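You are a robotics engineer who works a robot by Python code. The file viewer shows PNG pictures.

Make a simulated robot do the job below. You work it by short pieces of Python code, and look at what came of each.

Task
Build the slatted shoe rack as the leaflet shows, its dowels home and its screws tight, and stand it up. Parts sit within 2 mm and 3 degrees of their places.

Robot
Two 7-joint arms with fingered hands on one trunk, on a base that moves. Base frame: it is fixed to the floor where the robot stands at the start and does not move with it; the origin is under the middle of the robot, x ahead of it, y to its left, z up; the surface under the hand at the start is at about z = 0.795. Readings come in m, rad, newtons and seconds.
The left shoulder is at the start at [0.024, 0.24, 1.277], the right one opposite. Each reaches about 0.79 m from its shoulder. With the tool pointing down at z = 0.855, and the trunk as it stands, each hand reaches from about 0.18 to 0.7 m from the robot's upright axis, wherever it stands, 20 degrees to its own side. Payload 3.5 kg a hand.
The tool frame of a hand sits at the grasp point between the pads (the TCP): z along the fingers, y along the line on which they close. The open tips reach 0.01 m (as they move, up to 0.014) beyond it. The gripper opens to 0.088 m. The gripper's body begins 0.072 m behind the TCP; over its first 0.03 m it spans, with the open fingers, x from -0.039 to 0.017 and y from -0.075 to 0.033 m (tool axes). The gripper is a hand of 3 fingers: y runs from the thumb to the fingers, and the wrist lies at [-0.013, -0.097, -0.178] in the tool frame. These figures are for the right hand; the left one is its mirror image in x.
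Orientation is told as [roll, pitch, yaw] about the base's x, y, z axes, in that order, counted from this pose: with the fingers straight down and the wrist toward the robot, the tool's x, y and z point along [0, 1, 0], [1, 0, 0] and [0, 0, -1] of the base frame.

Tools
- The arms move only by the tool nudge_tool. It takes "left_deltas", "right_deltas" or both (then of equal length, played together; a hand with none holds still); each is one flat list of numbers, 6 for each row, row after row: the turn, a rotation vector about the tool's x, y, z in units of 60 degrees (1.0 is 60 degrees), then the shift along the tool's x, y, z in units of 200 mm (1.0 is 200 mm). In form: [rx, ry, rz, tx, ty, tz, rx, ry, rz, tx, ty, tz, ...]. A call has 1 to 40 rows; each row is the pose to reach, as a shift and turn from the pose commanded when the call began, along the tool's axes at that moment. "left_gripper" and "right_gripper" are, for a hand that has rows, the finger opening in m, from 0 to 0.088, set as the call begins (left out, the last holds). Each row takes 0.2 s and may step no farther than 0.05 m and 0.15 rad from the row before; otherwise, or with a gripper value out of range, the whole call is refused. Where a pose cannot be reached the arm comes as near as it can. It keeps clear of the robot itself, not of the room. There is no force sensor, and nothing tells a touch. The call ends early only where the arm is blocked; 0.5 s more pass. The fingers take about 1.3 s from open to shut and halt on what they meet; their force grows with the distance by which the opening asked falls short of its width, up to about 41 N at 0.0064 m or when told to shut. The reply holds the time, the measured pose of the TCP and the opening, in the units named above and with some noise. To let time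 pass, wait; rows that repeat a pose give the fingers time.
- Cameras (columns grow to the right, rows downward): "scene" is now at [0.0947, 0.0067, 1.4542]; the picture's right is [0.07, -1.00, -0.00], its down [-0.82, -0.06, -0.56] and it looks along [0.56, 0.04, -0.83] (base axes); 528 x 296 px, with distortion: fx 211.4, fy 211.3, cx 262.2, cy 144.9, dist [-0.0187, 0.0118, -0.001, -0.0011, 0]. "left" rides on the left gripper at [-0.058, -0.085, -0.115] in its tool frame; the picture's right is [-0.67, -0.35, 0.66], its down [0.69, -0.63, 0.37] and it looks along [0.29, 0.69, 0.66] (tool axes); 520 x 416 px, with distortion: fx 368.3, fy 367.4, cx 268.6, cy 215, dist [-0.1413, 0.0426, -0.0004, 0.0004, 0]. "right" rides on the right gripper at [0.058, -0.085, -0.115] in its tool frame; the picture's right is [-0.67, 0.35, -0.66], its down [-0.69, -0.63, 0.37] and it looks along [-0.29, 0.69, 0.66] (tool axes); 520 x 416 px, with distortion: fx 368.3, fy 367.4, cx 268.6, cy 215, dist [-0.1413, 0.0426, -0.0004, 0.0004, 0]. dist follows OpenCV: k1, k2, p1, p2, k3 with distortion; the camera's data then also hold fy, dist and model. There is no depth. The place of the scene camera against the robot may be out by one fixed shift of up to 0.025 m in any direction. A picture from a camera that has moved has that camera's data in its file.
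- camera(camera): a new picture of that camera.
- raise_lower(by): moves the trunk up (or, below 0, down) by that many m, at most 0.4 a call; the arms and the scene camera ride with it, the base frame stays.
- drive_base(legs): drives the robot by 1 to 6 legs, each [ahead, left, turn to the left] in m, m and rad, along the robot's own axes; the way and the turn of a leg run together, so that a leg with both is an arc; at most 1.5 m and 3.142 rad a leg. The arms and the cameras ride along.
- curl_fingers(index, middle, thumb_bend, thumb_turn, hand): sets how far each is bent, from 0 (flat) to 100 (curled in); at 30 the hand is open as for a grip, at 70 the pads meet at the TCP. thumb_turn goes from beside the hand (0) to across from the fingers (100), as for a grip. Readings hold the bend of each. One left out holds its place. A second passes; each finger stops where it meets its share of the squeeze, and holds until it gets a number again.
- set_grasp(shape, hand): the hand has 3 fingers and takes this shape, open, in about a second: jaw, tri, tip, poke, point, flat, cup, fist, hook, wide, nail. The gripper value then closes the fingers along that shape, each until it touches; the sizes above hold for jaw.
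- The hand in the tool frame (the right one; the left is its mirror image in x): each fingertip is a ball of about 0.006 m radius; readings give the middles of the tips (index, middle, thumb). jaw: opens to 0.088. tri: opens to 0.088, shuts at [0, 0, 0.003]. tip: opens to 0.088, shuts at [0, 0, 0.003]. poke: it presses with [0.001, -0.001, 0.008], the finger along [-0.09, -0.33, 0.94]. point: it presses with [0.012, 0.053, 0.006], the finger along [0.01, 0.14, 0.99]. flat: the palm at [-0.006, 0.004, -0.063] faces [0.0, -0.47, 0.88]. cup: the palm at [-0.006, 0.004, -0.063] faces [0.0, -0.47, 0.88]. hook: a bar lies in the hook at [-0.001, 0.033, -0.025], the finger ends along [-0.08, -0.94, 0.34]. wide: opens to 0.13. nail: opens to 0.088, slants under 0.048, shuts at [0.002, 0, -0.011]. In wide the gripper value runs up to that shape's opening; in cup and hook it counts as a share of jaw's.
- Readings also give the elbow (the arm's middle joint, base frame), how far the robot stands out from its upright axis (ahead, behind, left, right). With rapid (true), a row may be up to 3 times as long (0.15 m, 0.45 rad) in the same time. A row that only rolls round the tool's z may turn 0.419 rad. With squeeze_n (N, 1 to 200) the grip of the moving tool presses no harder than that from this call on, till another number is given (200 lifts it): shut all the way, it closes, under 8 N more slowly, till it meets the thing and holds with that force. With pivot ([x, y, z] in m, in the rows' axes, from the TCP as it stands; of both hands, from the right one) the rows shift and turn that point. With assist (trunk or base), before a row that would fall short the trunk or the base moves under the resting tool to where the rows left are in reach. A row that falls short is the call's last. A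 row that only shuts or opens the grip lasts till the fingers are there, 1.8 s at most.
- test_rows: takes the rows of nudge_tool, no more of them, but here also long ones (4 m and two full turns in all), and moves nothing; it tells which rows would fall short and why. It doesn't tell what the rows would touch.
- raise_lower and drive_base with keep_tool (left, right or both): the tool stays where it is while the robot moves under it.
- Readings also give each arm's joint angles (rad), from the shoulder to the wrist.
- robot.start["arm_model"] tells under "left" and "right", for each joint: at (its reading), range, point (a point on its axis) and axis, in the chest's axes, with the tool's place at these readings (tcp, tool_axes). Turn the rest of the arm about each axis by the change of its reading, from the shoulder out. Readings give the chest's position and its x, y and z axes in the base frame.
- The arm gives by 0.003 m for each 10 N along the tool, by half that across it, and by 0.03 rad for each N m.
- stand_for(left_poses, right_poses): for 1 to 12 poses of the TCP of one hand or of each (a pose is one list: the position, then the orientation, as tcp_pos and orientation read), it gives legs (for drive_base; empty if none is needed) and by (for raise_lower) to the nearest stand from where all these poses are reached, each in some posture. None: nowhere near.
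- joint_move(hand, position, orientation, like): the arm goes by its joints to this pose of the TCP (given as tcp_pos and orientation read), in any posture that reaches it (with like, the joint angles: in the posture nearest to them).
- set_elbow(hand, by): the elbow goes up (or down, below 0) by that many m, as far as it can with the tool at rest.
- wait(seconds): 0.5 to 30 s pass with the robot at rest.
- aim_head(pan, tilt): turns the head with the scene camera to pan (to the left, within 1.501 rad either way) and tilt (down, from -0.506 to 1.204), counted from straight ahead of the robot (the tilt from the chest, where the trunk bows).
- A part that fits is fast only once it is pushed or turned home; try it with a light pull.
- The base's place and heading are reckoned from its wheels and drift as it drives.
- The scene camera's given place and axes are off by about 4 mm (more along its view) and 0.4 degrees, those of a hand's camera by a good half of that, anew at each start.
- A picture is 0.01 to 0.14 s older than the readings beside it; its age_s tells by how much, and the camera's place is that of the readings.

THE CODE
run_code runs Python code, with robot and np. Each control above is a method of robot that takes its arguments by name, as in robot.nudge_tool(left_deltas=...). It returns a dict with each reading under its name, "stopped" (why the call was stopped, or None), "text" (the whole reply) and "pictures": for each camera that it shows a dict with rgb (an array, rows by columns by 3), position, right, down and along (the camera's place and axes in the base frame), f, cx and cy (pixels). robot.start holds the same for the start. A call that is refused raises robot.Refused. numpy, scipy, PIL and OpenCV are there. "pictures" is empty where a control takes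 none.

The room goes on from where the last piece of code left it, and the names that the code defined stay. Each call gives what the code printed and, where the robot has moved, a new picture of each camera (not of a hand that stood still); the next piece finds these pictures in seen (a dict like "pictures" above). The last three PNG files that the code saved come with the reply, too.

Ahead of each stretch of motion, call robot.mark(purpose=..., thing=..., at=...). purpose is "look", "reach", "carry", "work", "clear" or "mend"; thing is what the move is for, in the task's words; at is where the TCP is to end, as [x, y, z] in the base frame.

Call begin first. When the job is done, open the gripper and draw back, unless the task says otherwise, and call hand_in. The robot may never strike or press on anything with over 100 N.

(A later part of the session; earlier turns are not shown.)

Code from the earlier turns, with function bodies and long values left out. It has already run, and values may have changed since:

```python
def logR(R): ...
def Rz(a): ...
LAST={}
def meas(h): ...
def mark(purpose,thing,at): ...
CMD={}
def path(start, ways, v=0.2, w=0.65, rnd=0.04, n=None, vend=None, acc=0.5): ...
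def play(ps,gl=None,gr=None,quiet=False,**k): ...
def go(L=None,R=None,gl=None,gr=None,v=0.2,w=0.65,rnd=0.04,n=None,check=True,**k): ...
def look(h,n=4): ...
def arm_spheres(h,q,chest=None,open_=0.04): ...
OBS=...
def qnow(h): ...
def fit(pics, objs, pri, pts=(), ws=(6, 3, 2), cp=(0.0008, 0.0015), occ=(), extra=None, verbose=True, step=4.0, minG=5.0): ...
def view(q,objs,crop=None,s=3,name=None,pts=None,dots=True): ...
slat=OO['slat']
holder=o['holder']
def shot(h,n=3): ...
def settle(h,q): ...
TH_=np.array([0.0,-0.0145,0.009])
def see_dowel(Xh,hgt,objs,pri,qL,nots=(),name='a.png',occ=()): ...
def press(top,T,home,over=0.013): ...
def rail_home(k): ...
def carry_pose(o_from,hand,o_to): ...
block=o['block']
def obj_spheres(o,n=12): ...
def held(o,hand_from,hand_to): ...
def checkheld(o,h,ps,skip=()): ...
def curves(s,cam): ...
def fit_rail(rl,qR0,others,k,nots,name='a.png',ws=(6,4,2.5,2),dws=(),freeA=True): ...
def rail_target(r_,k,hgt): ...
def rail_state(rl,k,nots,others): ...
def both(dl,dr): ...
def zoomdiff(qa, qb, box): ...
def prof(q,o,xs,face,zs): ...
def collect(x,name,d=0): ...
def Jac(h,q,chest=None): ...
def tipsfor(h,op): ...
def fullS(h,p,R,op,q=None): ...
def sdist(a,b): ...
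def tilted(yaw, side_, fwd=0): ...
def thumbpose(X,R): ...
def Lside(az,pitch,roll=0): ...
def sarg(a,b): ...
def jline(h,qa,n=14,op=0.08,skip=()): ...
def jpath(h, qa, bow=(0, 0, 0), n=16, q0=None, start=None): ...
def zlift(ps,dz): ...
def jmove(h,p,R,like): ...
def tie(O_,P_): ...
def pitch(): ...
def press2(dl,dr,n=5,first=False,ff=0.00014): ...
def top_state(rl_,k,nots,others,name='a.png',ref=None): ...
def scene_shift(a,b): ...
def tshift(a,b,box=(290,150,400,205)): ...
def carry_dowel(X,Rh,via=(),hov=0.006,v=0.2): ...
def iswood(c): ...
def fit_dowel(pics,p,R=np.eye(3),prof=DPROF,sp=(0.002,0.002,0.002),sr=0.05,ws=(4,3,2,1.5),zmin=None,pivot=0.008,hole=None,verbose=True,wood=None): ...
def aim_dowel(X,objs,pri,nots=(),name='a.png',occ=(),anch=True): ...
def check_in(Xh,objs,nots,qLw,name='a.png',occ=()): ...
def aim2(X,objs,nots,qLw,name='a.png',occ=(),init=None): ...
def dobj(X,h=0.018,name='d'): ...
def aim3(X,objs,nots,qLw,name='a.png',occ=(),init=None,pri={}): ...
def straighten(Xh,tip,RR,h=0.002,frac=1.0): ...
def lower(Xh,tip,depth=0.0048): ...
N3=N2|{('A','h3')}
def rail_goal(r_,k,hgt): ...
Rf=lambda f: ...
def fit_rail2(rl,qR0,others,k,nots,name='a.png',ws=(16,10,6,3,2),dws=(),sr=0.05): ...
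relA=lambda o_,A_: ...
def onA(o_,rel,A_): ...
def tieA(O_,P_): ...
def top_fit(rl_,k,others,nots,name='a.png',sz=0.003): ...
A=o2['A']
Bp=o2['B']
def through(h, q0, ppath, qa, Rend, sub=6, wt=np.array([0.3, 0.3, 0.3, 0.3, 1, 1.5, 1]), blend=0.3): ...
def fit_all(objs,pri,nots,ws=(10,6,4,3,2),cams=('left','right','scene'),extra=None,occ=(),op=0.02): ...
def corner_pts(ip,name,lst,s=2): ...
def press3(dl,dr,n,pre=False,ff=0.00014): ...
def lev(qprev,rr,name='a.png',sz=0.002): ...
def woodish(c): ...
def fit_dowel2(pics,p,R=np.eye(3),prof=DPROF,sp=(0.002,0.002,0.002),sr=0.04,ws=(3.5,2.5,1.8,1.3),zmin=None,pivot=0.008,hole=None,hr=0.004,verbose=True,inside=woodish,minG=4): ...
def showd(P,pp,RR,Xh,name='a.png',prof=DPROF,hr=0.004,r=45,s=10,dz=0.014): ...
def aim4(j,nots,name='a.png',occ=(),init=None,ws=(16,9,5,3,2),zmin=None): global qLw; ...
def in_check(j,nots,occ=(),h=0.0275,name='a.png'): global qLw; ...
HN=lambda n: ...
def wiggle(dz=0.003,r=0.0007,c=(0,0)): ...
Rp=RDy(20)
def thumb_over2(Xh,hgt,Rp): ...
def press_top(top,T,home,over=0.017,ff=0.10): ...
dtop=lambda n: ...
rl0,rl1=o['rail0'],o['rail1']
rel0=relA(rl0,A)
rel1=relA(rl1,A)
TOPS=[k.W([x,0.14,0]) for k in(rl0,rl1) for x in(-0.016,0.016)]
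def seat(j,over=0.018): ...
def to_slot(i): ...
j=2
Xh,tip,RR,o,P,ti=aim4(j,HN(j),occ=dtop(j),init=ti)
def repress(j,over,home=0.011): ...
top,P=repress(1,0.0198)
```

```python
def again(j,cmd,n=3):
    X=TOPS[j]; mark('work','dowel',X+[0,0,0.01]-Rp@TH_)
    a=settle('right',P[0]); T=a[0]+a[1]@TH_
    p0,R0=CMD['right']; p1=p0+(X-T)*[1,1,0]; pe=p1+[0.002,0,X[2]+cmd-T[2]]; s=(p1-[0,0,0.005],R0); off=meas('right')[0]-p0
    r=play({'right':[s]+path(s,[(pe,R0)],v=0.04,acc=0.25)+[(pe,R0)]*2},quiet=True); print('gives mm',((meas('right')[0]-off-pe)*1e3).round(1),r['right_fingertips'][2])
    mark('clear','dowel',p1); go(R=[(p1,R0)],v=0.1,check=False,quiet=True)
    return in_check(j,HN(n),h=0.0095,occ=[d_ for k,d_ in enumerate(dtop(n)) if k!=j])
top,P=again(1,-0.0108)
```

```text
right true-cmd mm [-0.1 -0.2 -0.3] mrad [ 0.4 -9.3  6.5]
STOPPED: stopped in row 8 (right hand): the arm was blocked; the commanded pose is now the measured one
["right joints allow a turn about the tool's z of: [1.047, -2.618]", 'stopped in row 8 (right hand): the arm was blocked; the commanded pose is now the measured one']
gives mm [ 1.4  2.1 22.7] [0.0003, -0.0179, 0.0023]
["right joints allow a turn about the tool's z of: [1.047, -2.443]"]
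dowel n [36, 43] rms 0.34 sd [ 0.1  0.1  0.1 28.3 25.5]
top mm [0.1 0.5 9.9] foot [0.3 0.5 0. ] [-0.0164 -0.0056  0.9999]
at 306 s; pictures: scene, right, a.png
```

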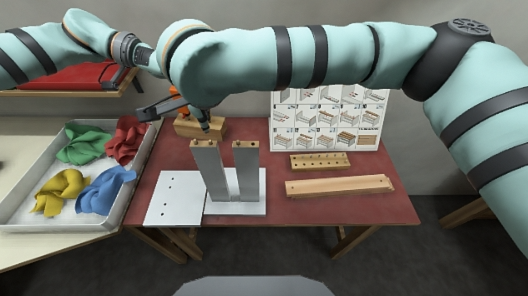

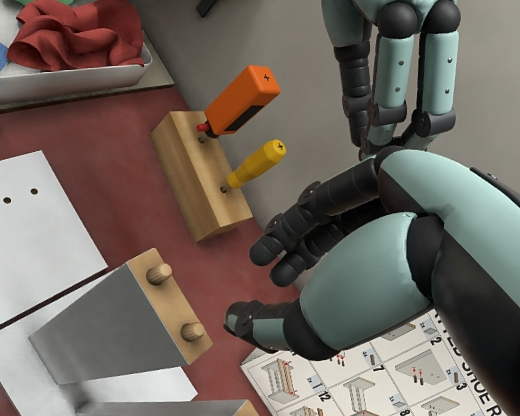

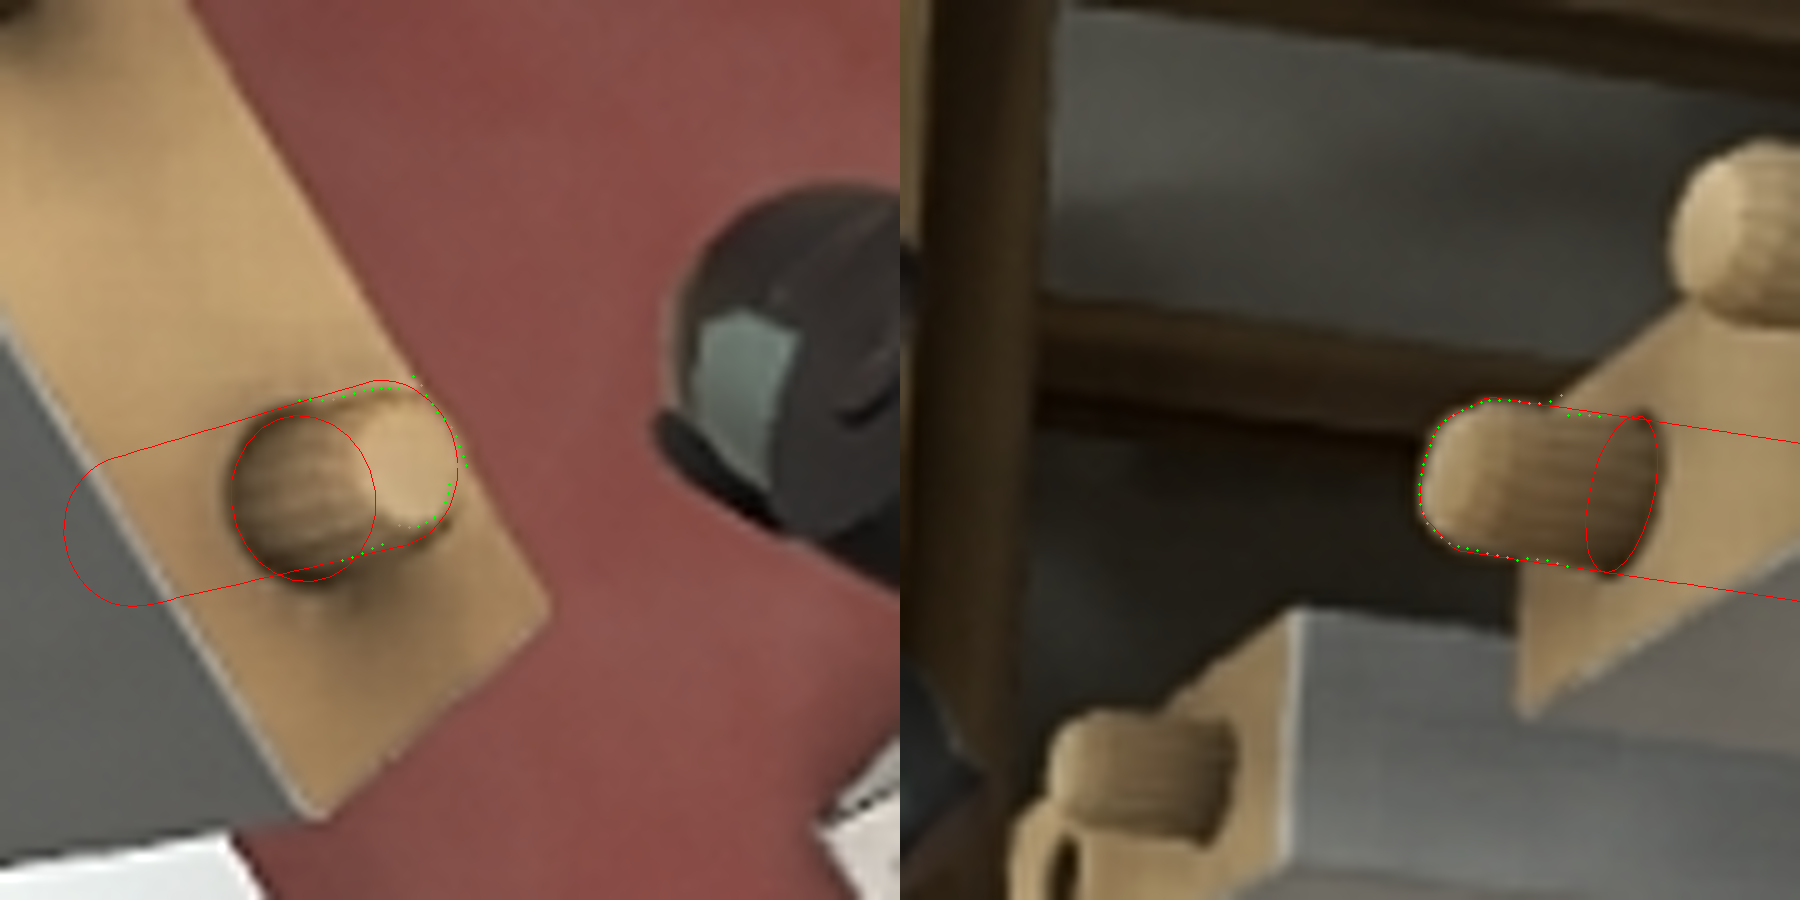

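```python
a=settle('right',P[0])
def repress2(j,cmd,n,h0):
    X=TOPS[j]; mark('work','dowel',X+[0,0,0.01]-Rp@TH_)
    p0=CMD['right'][0]; tg=X+[0,0,0.019]-Rp@TH_; mid=(p0+tg)/2; mid[2]=max(p0[2],tg[2])+0.003
    go(R=[(mid,Rp),(tg,Rp)],v=0.12,quiet=True); oc=[d_ for k,d_ in enumerate(dtop(n)) if k!=j]
    top,P=in_check(j,HN(n),occ=oc,h=h0,name='b.png'); a=settle('right',P[0]); T=a[0]+a[1]@TH_
    p0,R0=CMD['right']; p1=p0+(X-T)*[1,1,0]; pe=p1+[0.0018,0,X[2]+cmd-T[2]]; s=(p1-[0,0,0.004],R0); off=meas('right')[0]-p0
    r=play({'right':[s]+path(s,[(pe,R0)],v=0.04,acc=0.25)+[(pe,R0)]*2},quiet=True); print('gives mm',((meas('right')[0]-off-pe)*1e3).round(1),r['right_fingertips'][2])
    if r['stopped']: CMD['right']=(meas('right')[0]-off,R0)
    mark('clear','dowel',p1); go(R=[(p1+[0,0,0.002],R0)],v=0.1,check=False,quiet=True)
    top,P=in_check(j,HN(n),h=0.010,occ=oc,name='c%d.png'%j); settle('right',P[0]); return top,P
top,P=repress2(0,-0.0085,3,0.012)
top,P=repress2(2,-0.0082,3,0.011)
```

```text
right true-cmd mm [-0.4  1.6 19.8] mrad [ 1.6 -0.7  5.5]
["right joints allow a turn about the tool's z of: [1.047, -2.443]"]
dowel n [41, 49] rms 0.33 sd [ 0.1  0.1  0.1 21.6 19.3]
top mm [-0.5 -0.6 11.2] foot [-0.4  0.3  0. ] [-0.0131 -0.0782  0.9968]
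right true-cmd mm [ 1.8 -0.8 -0.8] mrad [9.5 2.1 8.8]
["right joints allow a turn about the tool's z of: [1.047, -2.094]"]
gives mm [-2.1 -0.5  4.2] [-0.0002, -0.0169, 0.0032]
["right joints allow a turn about the tool's z of: [1.047, -2.443]"]
dowel n [18, 57] rms 0.25 sd [ 0.1  0.1  0.1 30.8 18.8]
top mm [ 1.2 -0.3 11.9] foot [ 1.3 -0.1  0. ] [-0.0101 -0.0208  0.9997]
right true-cmd mm [-8.8 -1.5  0.3] mrad [ 5.5  0.9 10.8]
["right joints allow a turn about the tool's z of: [1.222, -2.443]"]
dowel n [42, 34] rms 0.36 sd [ 0.1  0.1  0.1 24.5 32.4]
top mm [-0.1  0.  10.7] foot [0.4 0.4 0. ] [-0.0434 -0.0348  0.9985]
right true-cmd mm [4.  1.2 0.4] mrad [-0.1 -0.5 48.1]
["right joints allow a turn about the tool's z of: [1.222, -2.618]"]
gives mm [-4.4  0.5 17.2] [0.0, -0.014, 0.0023]
["right joints allow a turn about the tool's z of: [1.222, -2.443]"]
dowel n [42, 36] rms 0.29 sd [ 0.1  0.1  0.1 22.3 27.5]
top mm [-0.4  0.5 11.2] foot [-0.1  0.7  0. ] [-0.0231 -0.019   0.9996]
right true-cmd mm [ 0.7 -0.1  1. ] mrad [-0.8 -0.8 45.4]
at 316 s; pictures: scene, right, c0.png, b.png, c2.png
```

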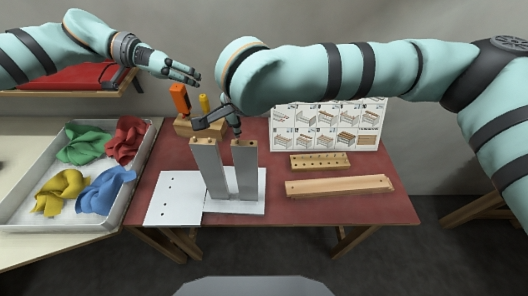

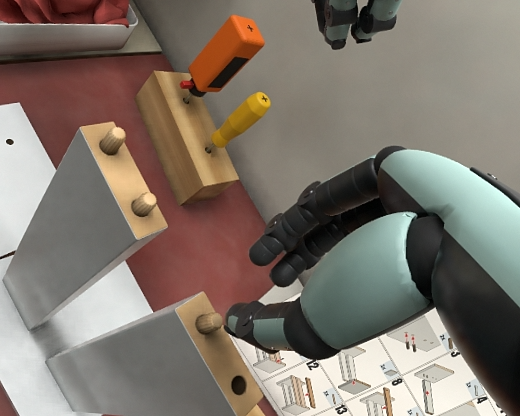

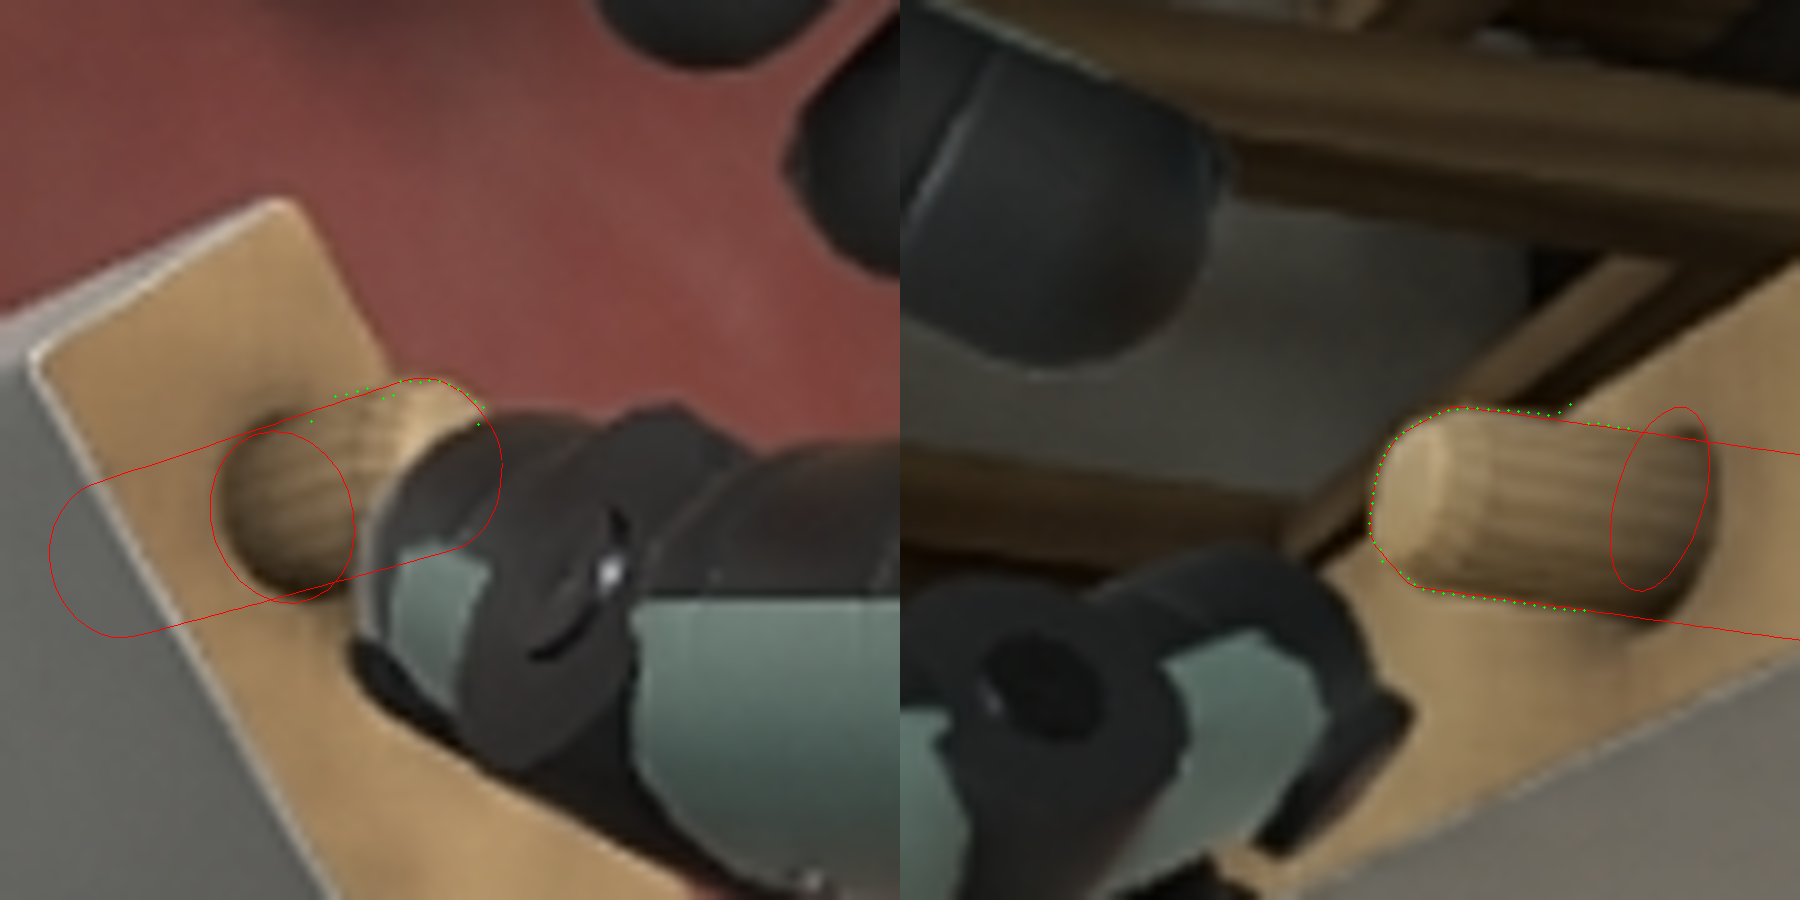

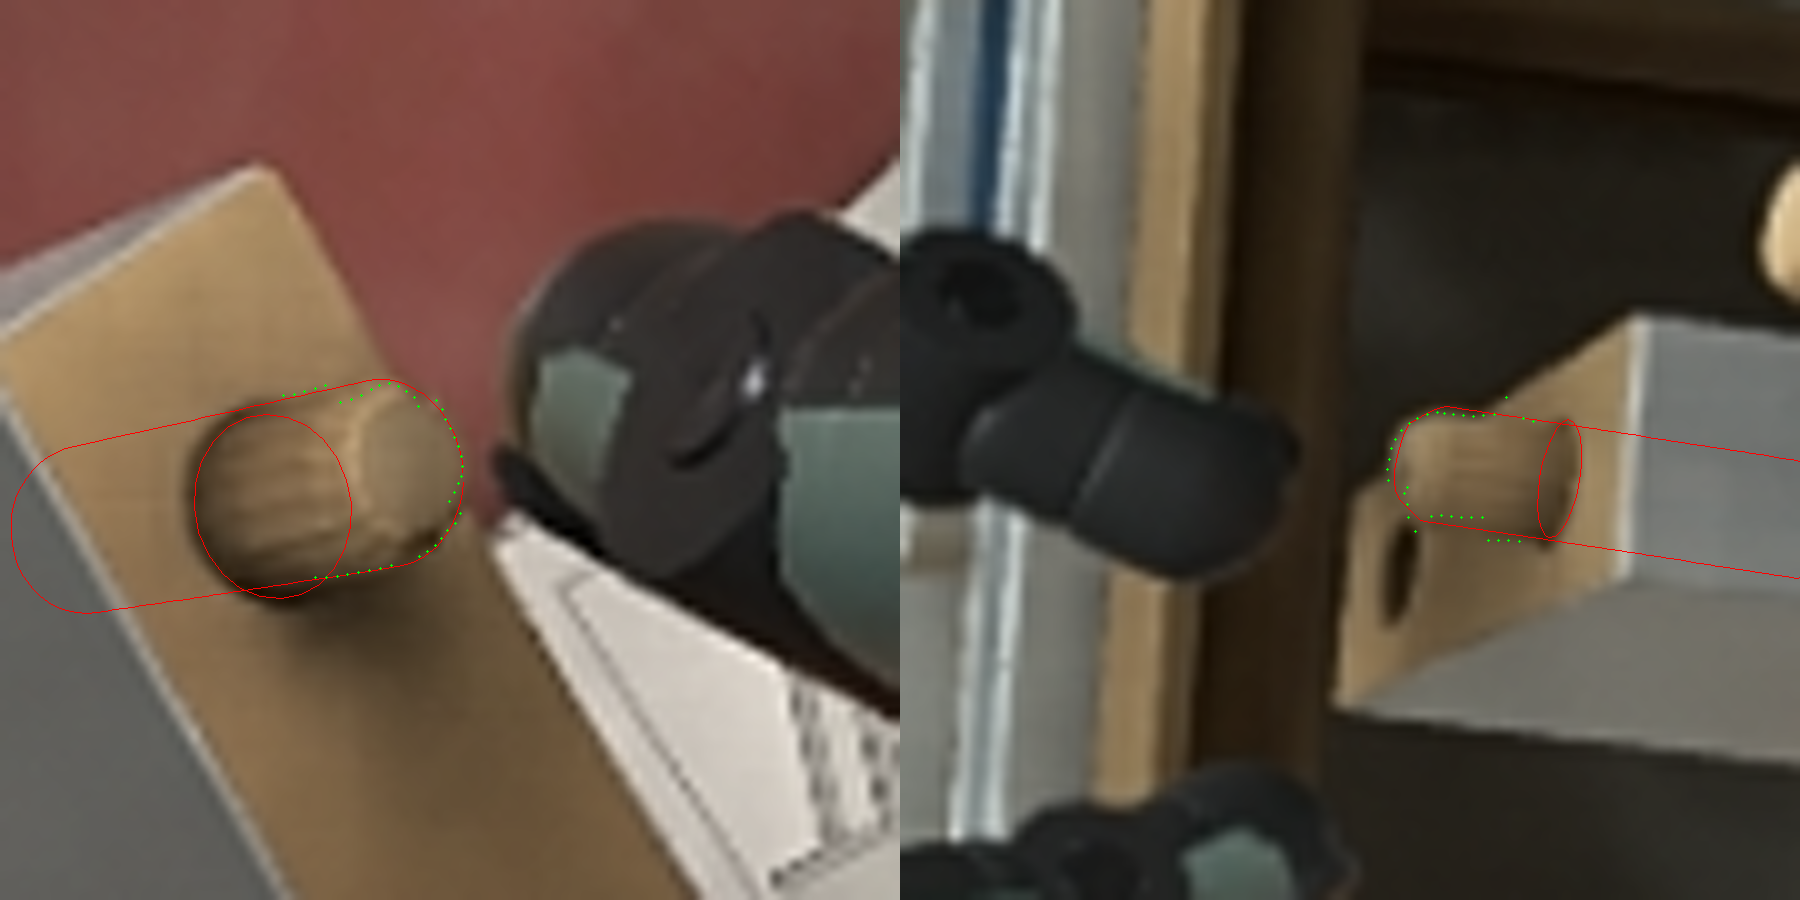

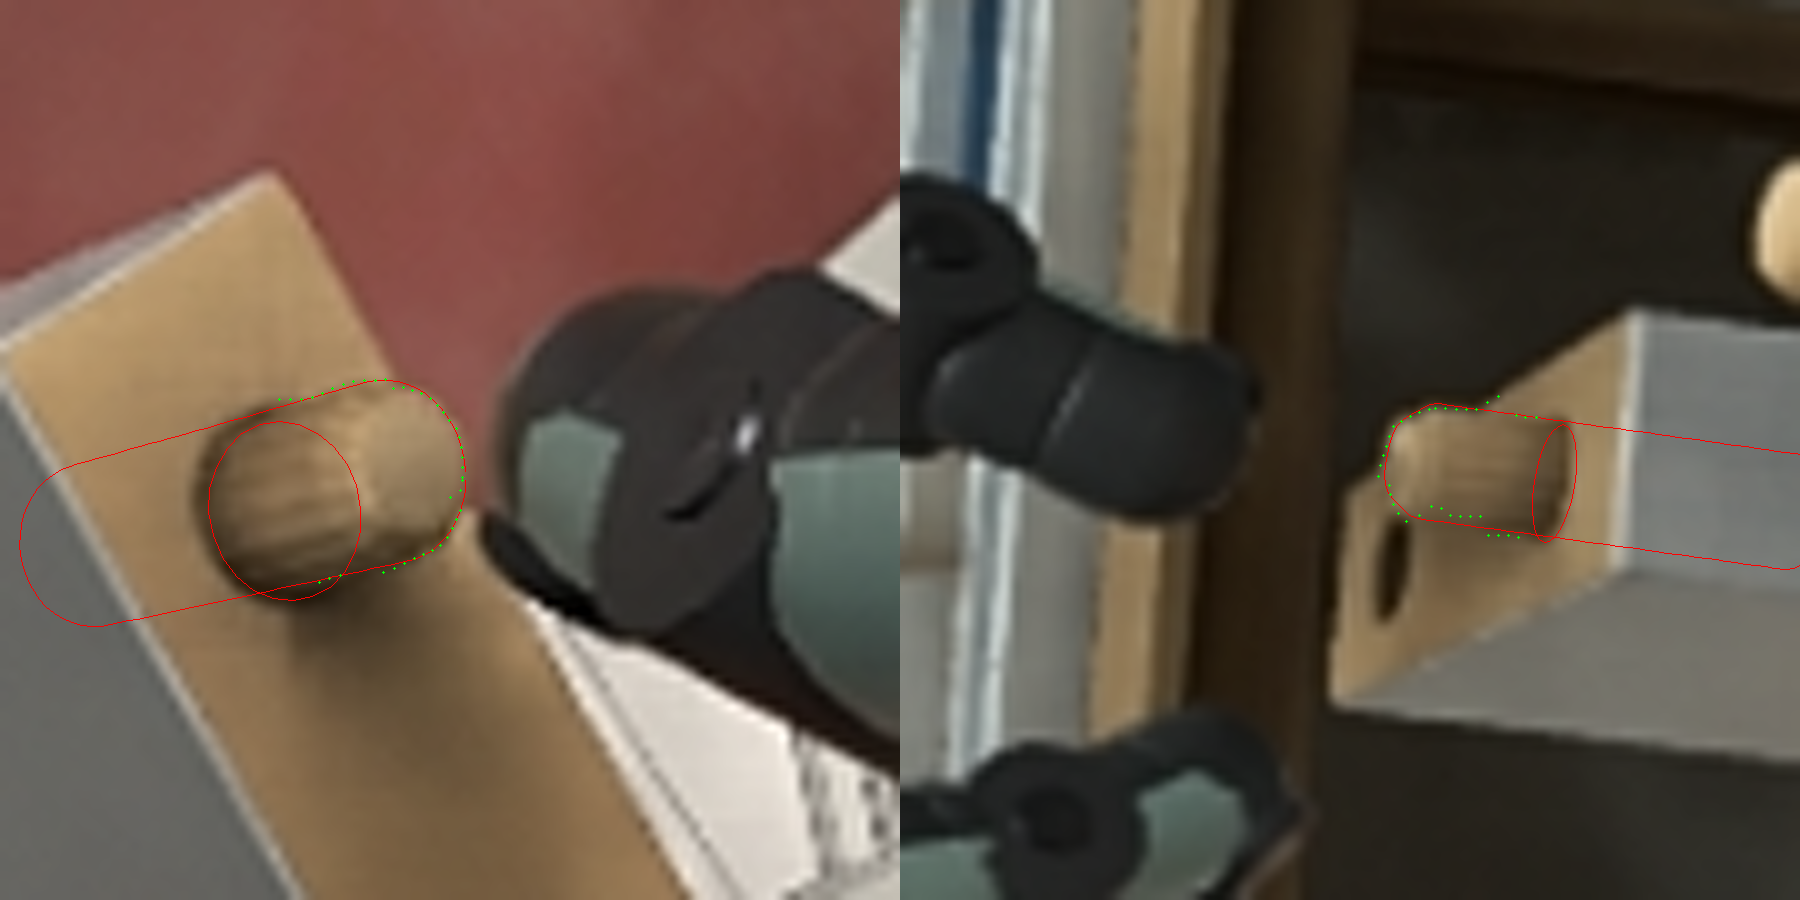

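```python
import inspect,types
qs=[shot('left',3),shot('right',3),look('scene',4)]
view(qs[0],[A,rl0,rl1,Bp],s=2,name='a.png',dots=False); view(qs[1],[A,rl0,rl1,Bp],s=2,name='b.png',dots=False); view(qs[2],[A,rl0,rl1,Bp,holder,slat,block],s=3,name='c.png',dots=False)
print(rel0,rel1)
for k,v in OBS.items(): print(k,v[0],v[1])
```

```text
(array([-0.0354,  0.0463,  0.1491]), array([[-0.0025,  0.0006, -1.    ],
       [-1.    ,  0.0046,  0.0025],
       [ 0.0046,  1.    ,  0.0005]])) (array([-0.0355, -0.0456,  0.1489]), array([[-0.0003,  0.0013, -1.    ],
       [-1.    ,  0.0052,  0.0003],
       [ 0.0052,  1.    ,  0.0013]]))
table [0.65  0.21  0.775] [0.25 0.46 0.02]
table2 [0.65  1.1   0.775] [0.33 0.43 0.02]
tray [0.63 0.87 0.83] [0.24  0.19  0.045]
A [0.5164 0.3362 0.8033] [0.085 0.095 0.009]
B [0.4932 0.521  0.8027] [0.085 0.095 0.009]
block [0.7879 0.4991 0.8308] [0.0346 0.0967 0.0324]
E [0.8   0.544 0.945] [0.025 0.022 0.075]
Y [0.785 0.458 0.93 ] [0.014 0.014 0.06 ]
slats [0.52  0.    0.815] [0.04  0.19  0.021]
holder [0.6238 0.0441 0.815 ] [0.03  0.105 0.021]
leaflet [0.77  0.01  0.925] [0.012 0.212 0.158]
wall [1.  0.3 1. ] [0.09 2.   1.  ]
rail0 [0.4811 0.3825 0.9524] [0.0289 0.1399 0.009 ]
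rail1 [0.481  0.2906 0.9522] [0.0289 0.14   0.009 ]
at 316 s; pictures: a.png, b.png, c.png
```

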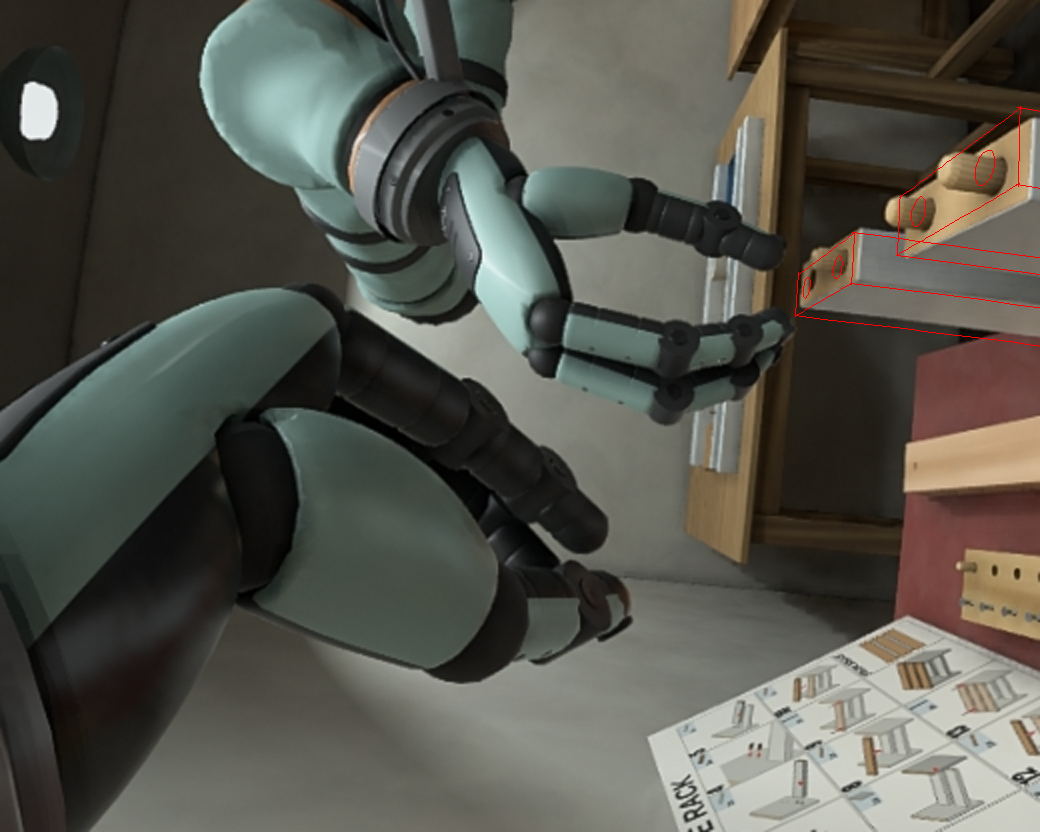

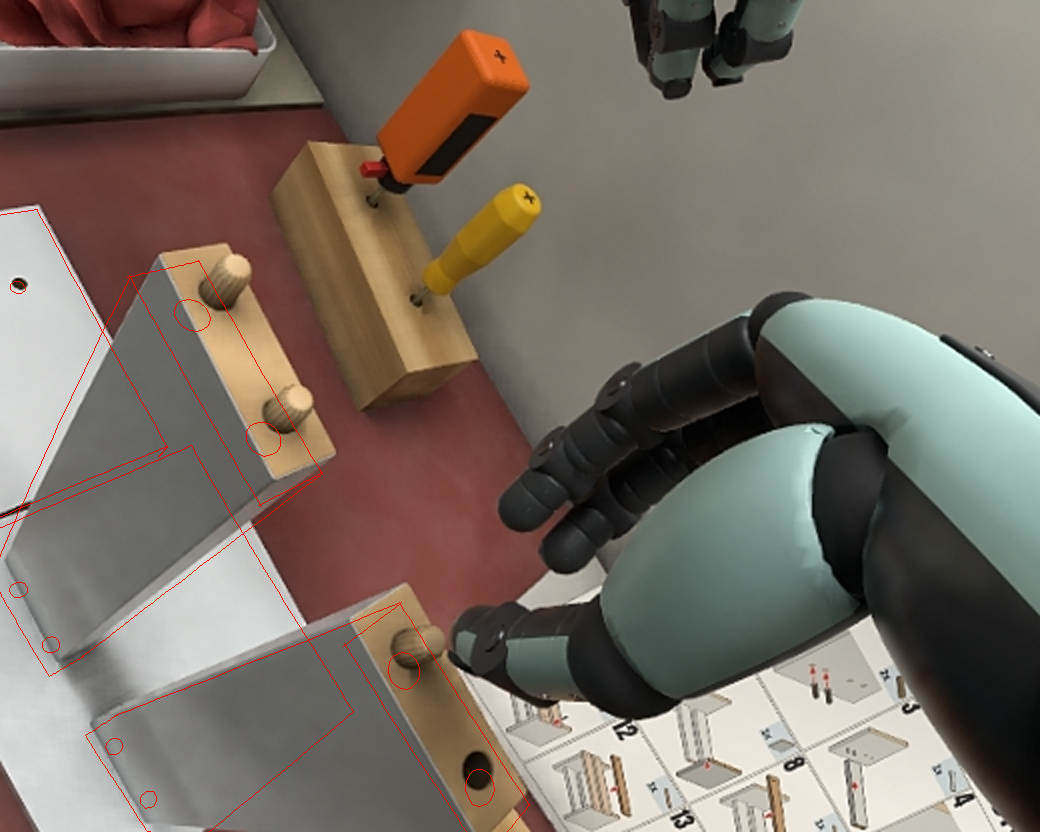

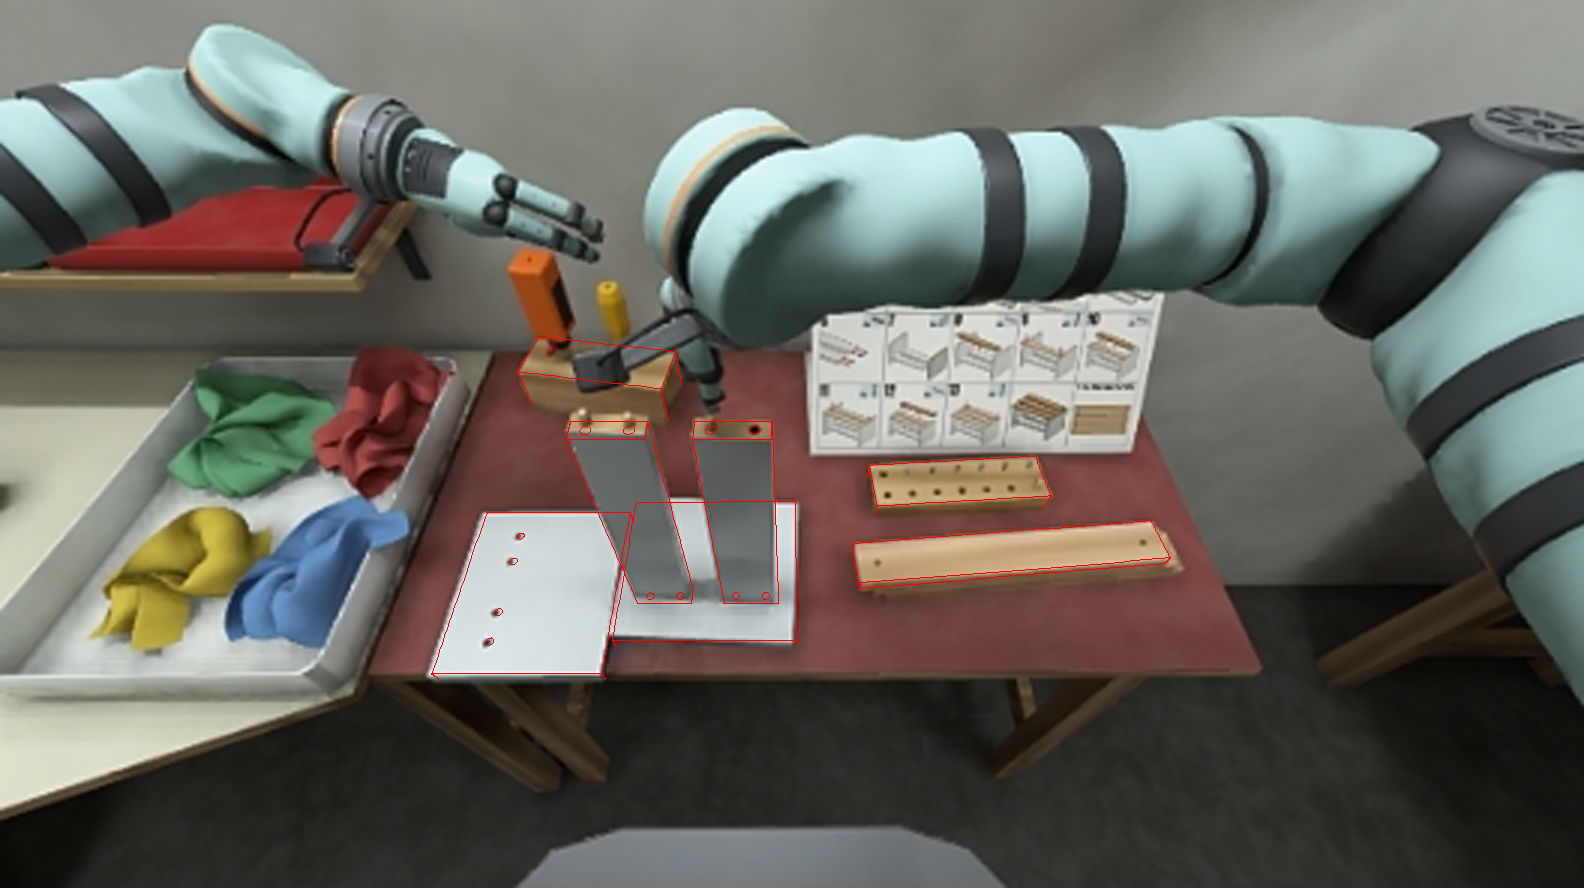

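```python
def tie2(O_,P_):
    out=[]
    for n_,rel in(('rail0',rel0),('rail1',rel1)):
        t=onA(O_[n_],rel,O_['A']); out+=[(O_[n_].p-t.p)/0.0003,logR(O_[n_].R@t.R.T)/0.0015]
    return np.concatenate(out)
Ai=A.copy(); Ai.R=Rz(-0.04)@A.R; Ai.p=A.p+[0.004,-0.002,0]
r0i,r1i=onA(rl0,rel0,Ai),onA(rl1,rel1,Ai)
qs[2]['cam']='scene'; qs[2]['cp']=(0.004,0.005); qs[2]['S']=np.concatenate([arm_spheres(h,qnow(h),open_=0.016) for h in('left','right')])
for q in qs[:2]: q['cp']=(0.002,0.004)
for q in qs: q['not']=N3|HN(3)
pts=corner_pts(1,'rail0',[((-0.029,.14,.009),(160,253)),((-.029,.14,-.009),(228,243)),((.029,.14,-.009),(335,455))])+corner_pts(1,'rail1',[((-.029,.14,-.009),(405,584))])
S6=[0.01,0.01,0.001,0.005,0.005,0.05,0,0,0]
o,P=fit(qs,[Ai,r0i,r1i,Bp,holder,slat,block],{'A':[0.01,0.01,0,0,0,0.05,0,0,0],'rail0':S6,'rail1':S6,'B':[0.003,0.003,0,0,0,0.02,0,0,0]},pts=pts,ws=(8,5,3,2),extra=tie2,minG=3)
view(P[0],o,s=2,name='a.png'); view(P[1],o,s=2,name='b.png'); view(P[2],o,s=3,name='c.png',dots=False)
```

```text
n 1130 rms px 0.35
  A p [0.5221 0.3397 0.8033] z-axis [0. 0. 1.] x-axis [ 0.9983 -0.0583  0.    ] dim [170. 190.  18.] | d [  1.7   5.5   0.    0.    0.  -18.6] sd [0.3 0.4 0.  0.  0.  1.7 0.  0.  0. ]
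  rail0 p [0.4891 0.3877 0.9527] z-axis [-0.9981  0.061  -0.0004] x-axis [-0.061  -0.9981 -0.0007] dim [ 57.8 279.9  17.9] | d [  2.2   5.8   0.3   5.2  -1.2 -18.8] sd [0.3 0.4 0.2 0.9 0.8 1.7 0.  0.  0. ]
  rail1 p [0.4838 0.2965 0.9522] z-axis [-0.9983  0.0582  0.0002] x-axis [-0.0582 -0.9983  0.0042] dim [ 57.8 280.   18. ] | d [  0.6   6.5  -0.    0.9  -1.2 -18.2] sd [0.3 0.4 0.2 0.9 0.8 1.7 0.  0.  0. ]
  B p [0.4969 0.5246 0.8027] z-axis [0. 0. 1.] x-axis [-0.0016 -1.      0.    ] dim [170. 190.  18.] | d [ 3.8  3.6  0.   0.   0.  -1.7] sd [0.3 0.4 0.  0.  0.  2.9 0.  0.  0. ]
  cam left [ 2.7  3.5  4.7  0.3 -2.6 -4.2]
  cam right [-1.1 -2.1  2.2 -5.3  0.4  4.8]
  cam scene [-11.   -1.1   4.7  -0.1  13.2   2.5]
at 316 s; pictures: a.png, b.png, c.png
```

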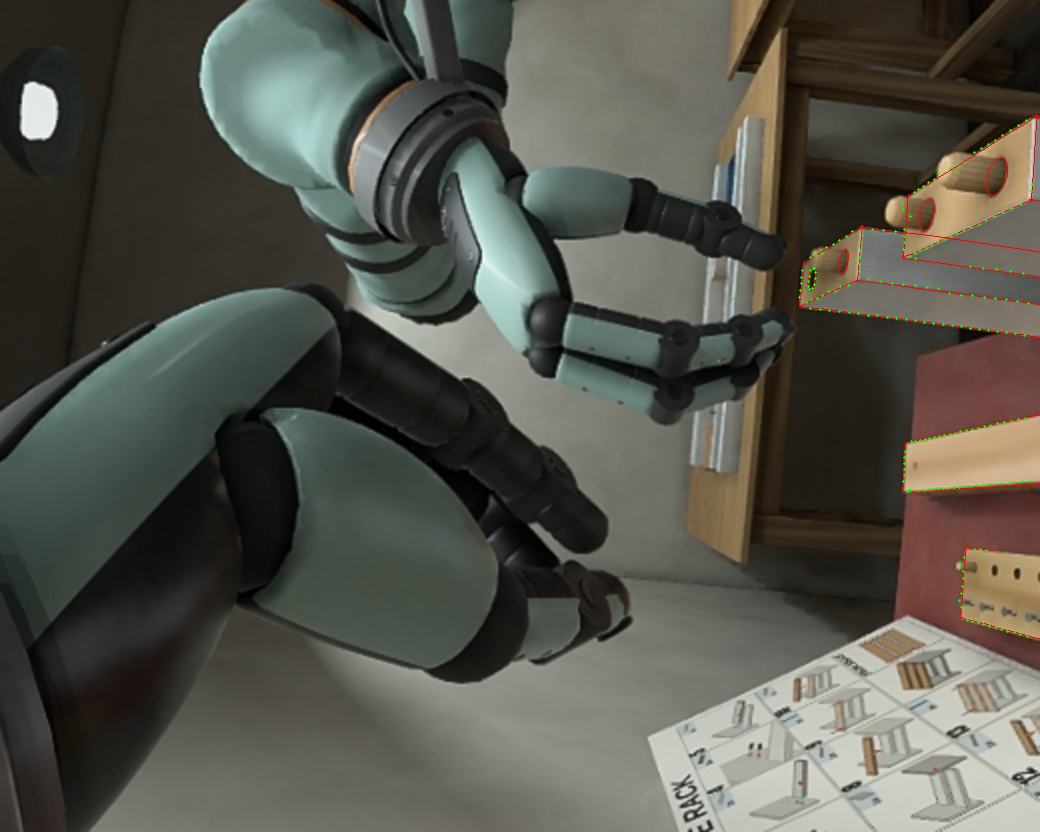

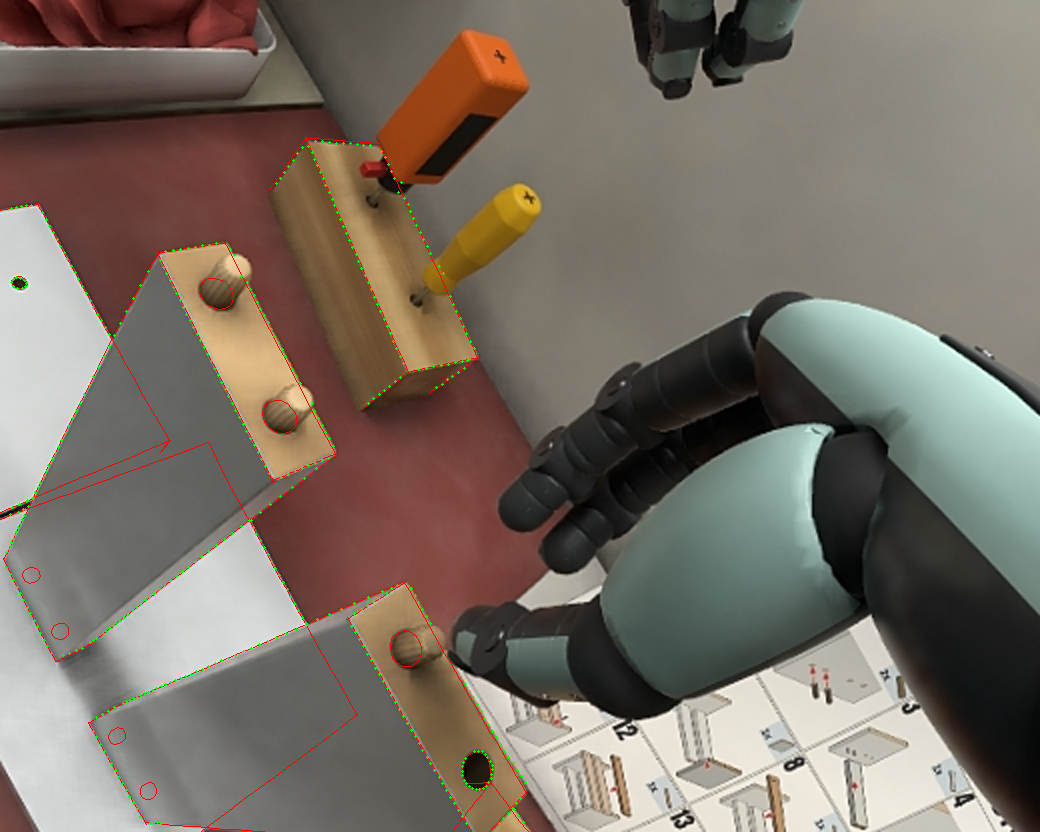

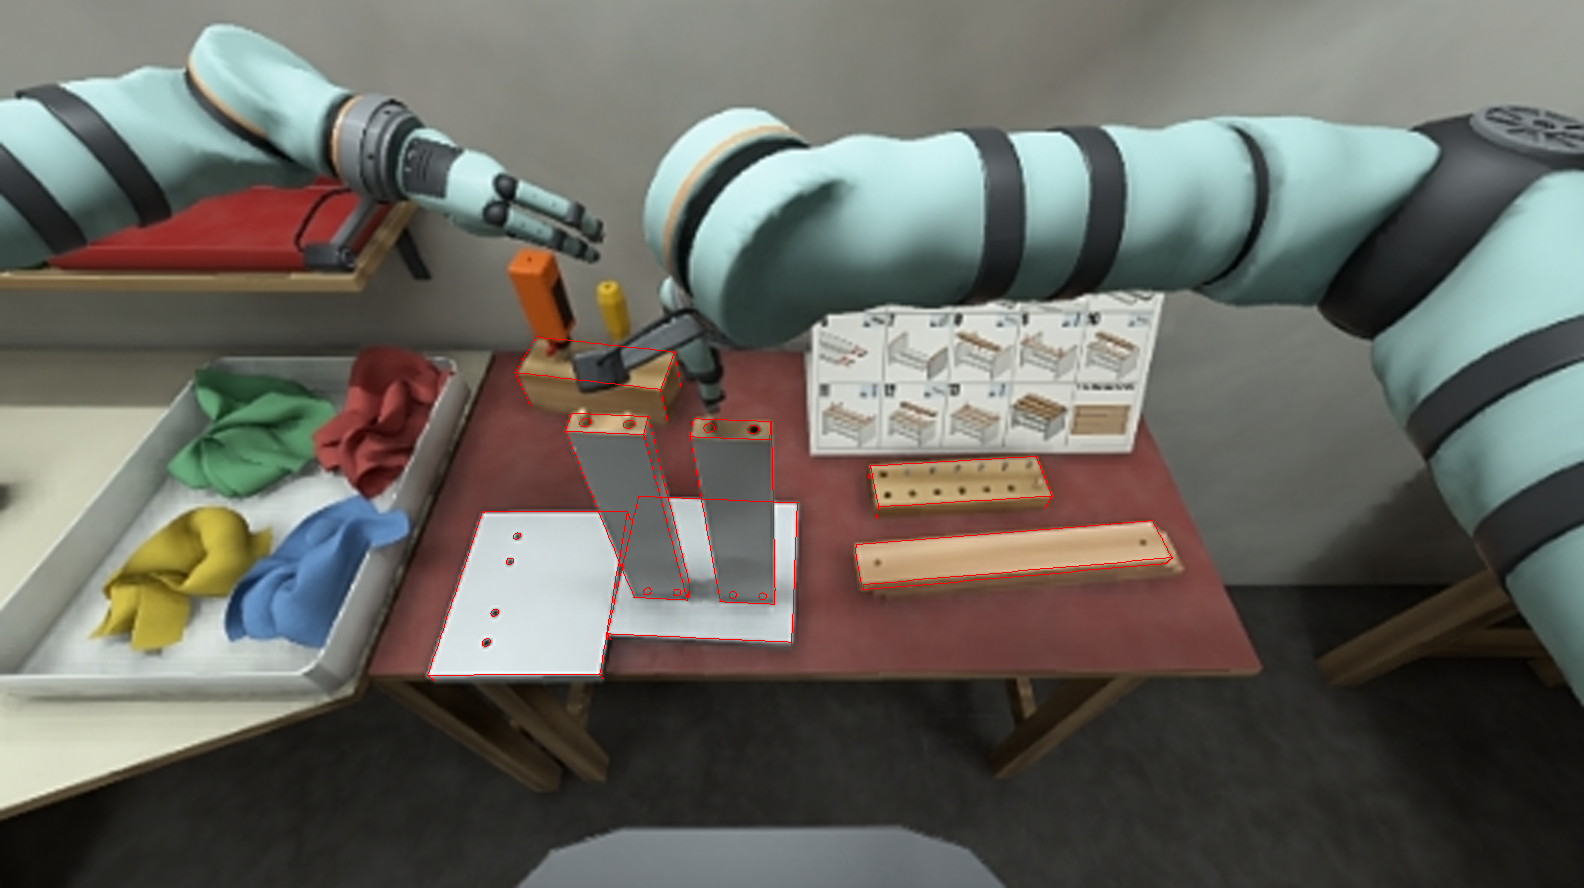

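```python
A=o['A']; Bp=o['B']; rl0=o['rail0']; rl1=o['rail1']
TOPS=[k.W([x,0.14,0]) for k in(rl0,rl1) for x in(-0.016,0.016)]
for k in(A,Bp,rl0,rl1): OBS[k.name]=k.box()
qLw=P[0]; settle('left',P[0]); a=settle('right',P[1]); print(np.array(TOPS))
for j,h0 in((0,0.012),(1,0.010),(2,0.0105)):
    oc=[d_ for k,d_ in enumerate(dtop(3)) if k!=j]
    top,P_=in_check(j,HN(3),occ=oc,h=h0,name='c%d.png'%j)
print('thumb',a[0]+a[1]@TH_,TH_,LAST['right_fingertips'],meas('right'),CMD['right'])
```

```text
left true-cmd mm [ 1.   3.5 -1.8] mrad [-6.2  2.9 -1.2]
right true-cmd mm [ 5.2  4.  -1.3] mrad [ 3.6  0.  -2.8]
[[0.49   0.4036 1.0928]
 [0.4881 0.3716 1.0927]
 [0.4848 0.3131 1.0921]
 [0.4829 0.2811 1.0922]]
dowel n [51, 62] rms 0.28 sd [ 0.1  0.1  0.1 21.8 16.7]
top mm [ 0.2  0.1 12.3] foot [ 0.  -0.3  0. ] [0.013  0.0333 0.9994]
dowel n [43, 44] rms 0.32 sd [ 0.1  0.1  0.1 27.8 23.7]
top mm [ 0.2  0.3 10.1] foot [0.2 0.3 0. ] [ 0.0037 -0.0083  1.    ]
dowel n [42, 33] rms 0.29 sd [ 0.1  0.1  0.1 22.1 27.1]
top mm [ 0.2 -0.1 10.9] foot [0.1 0.3 0. ] [ 0.0049 -0.0384  0.9993]
thumb [0.4868 0.312  1.1132] [ 0.     -0.0145  0.009 ] [[0.0051, 0.0151, 0.0035], [-0.0098, 0.0159, 0.0037], [-0.0003, -0.0174, 0.0025]] (array([0.5002, 0.3159, 1.1236]), array([[-0.3454,  0.9384,  0.0001],
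       [ 0.9384,  0.3454,  0.0054],
       [ 0.005 ,  0.002 , -1.    ]])) (array([0.5004, 0.3169, 1.1223]), array([[-0.342 ,  0.9397,  0.    ],
       [ 0.9397,  0.342 ,  0.    ],
       [ 0.    ,  0.    , -1.    ]]))
at 316 s; pictures: c0.png, c1.png, c2.png
```

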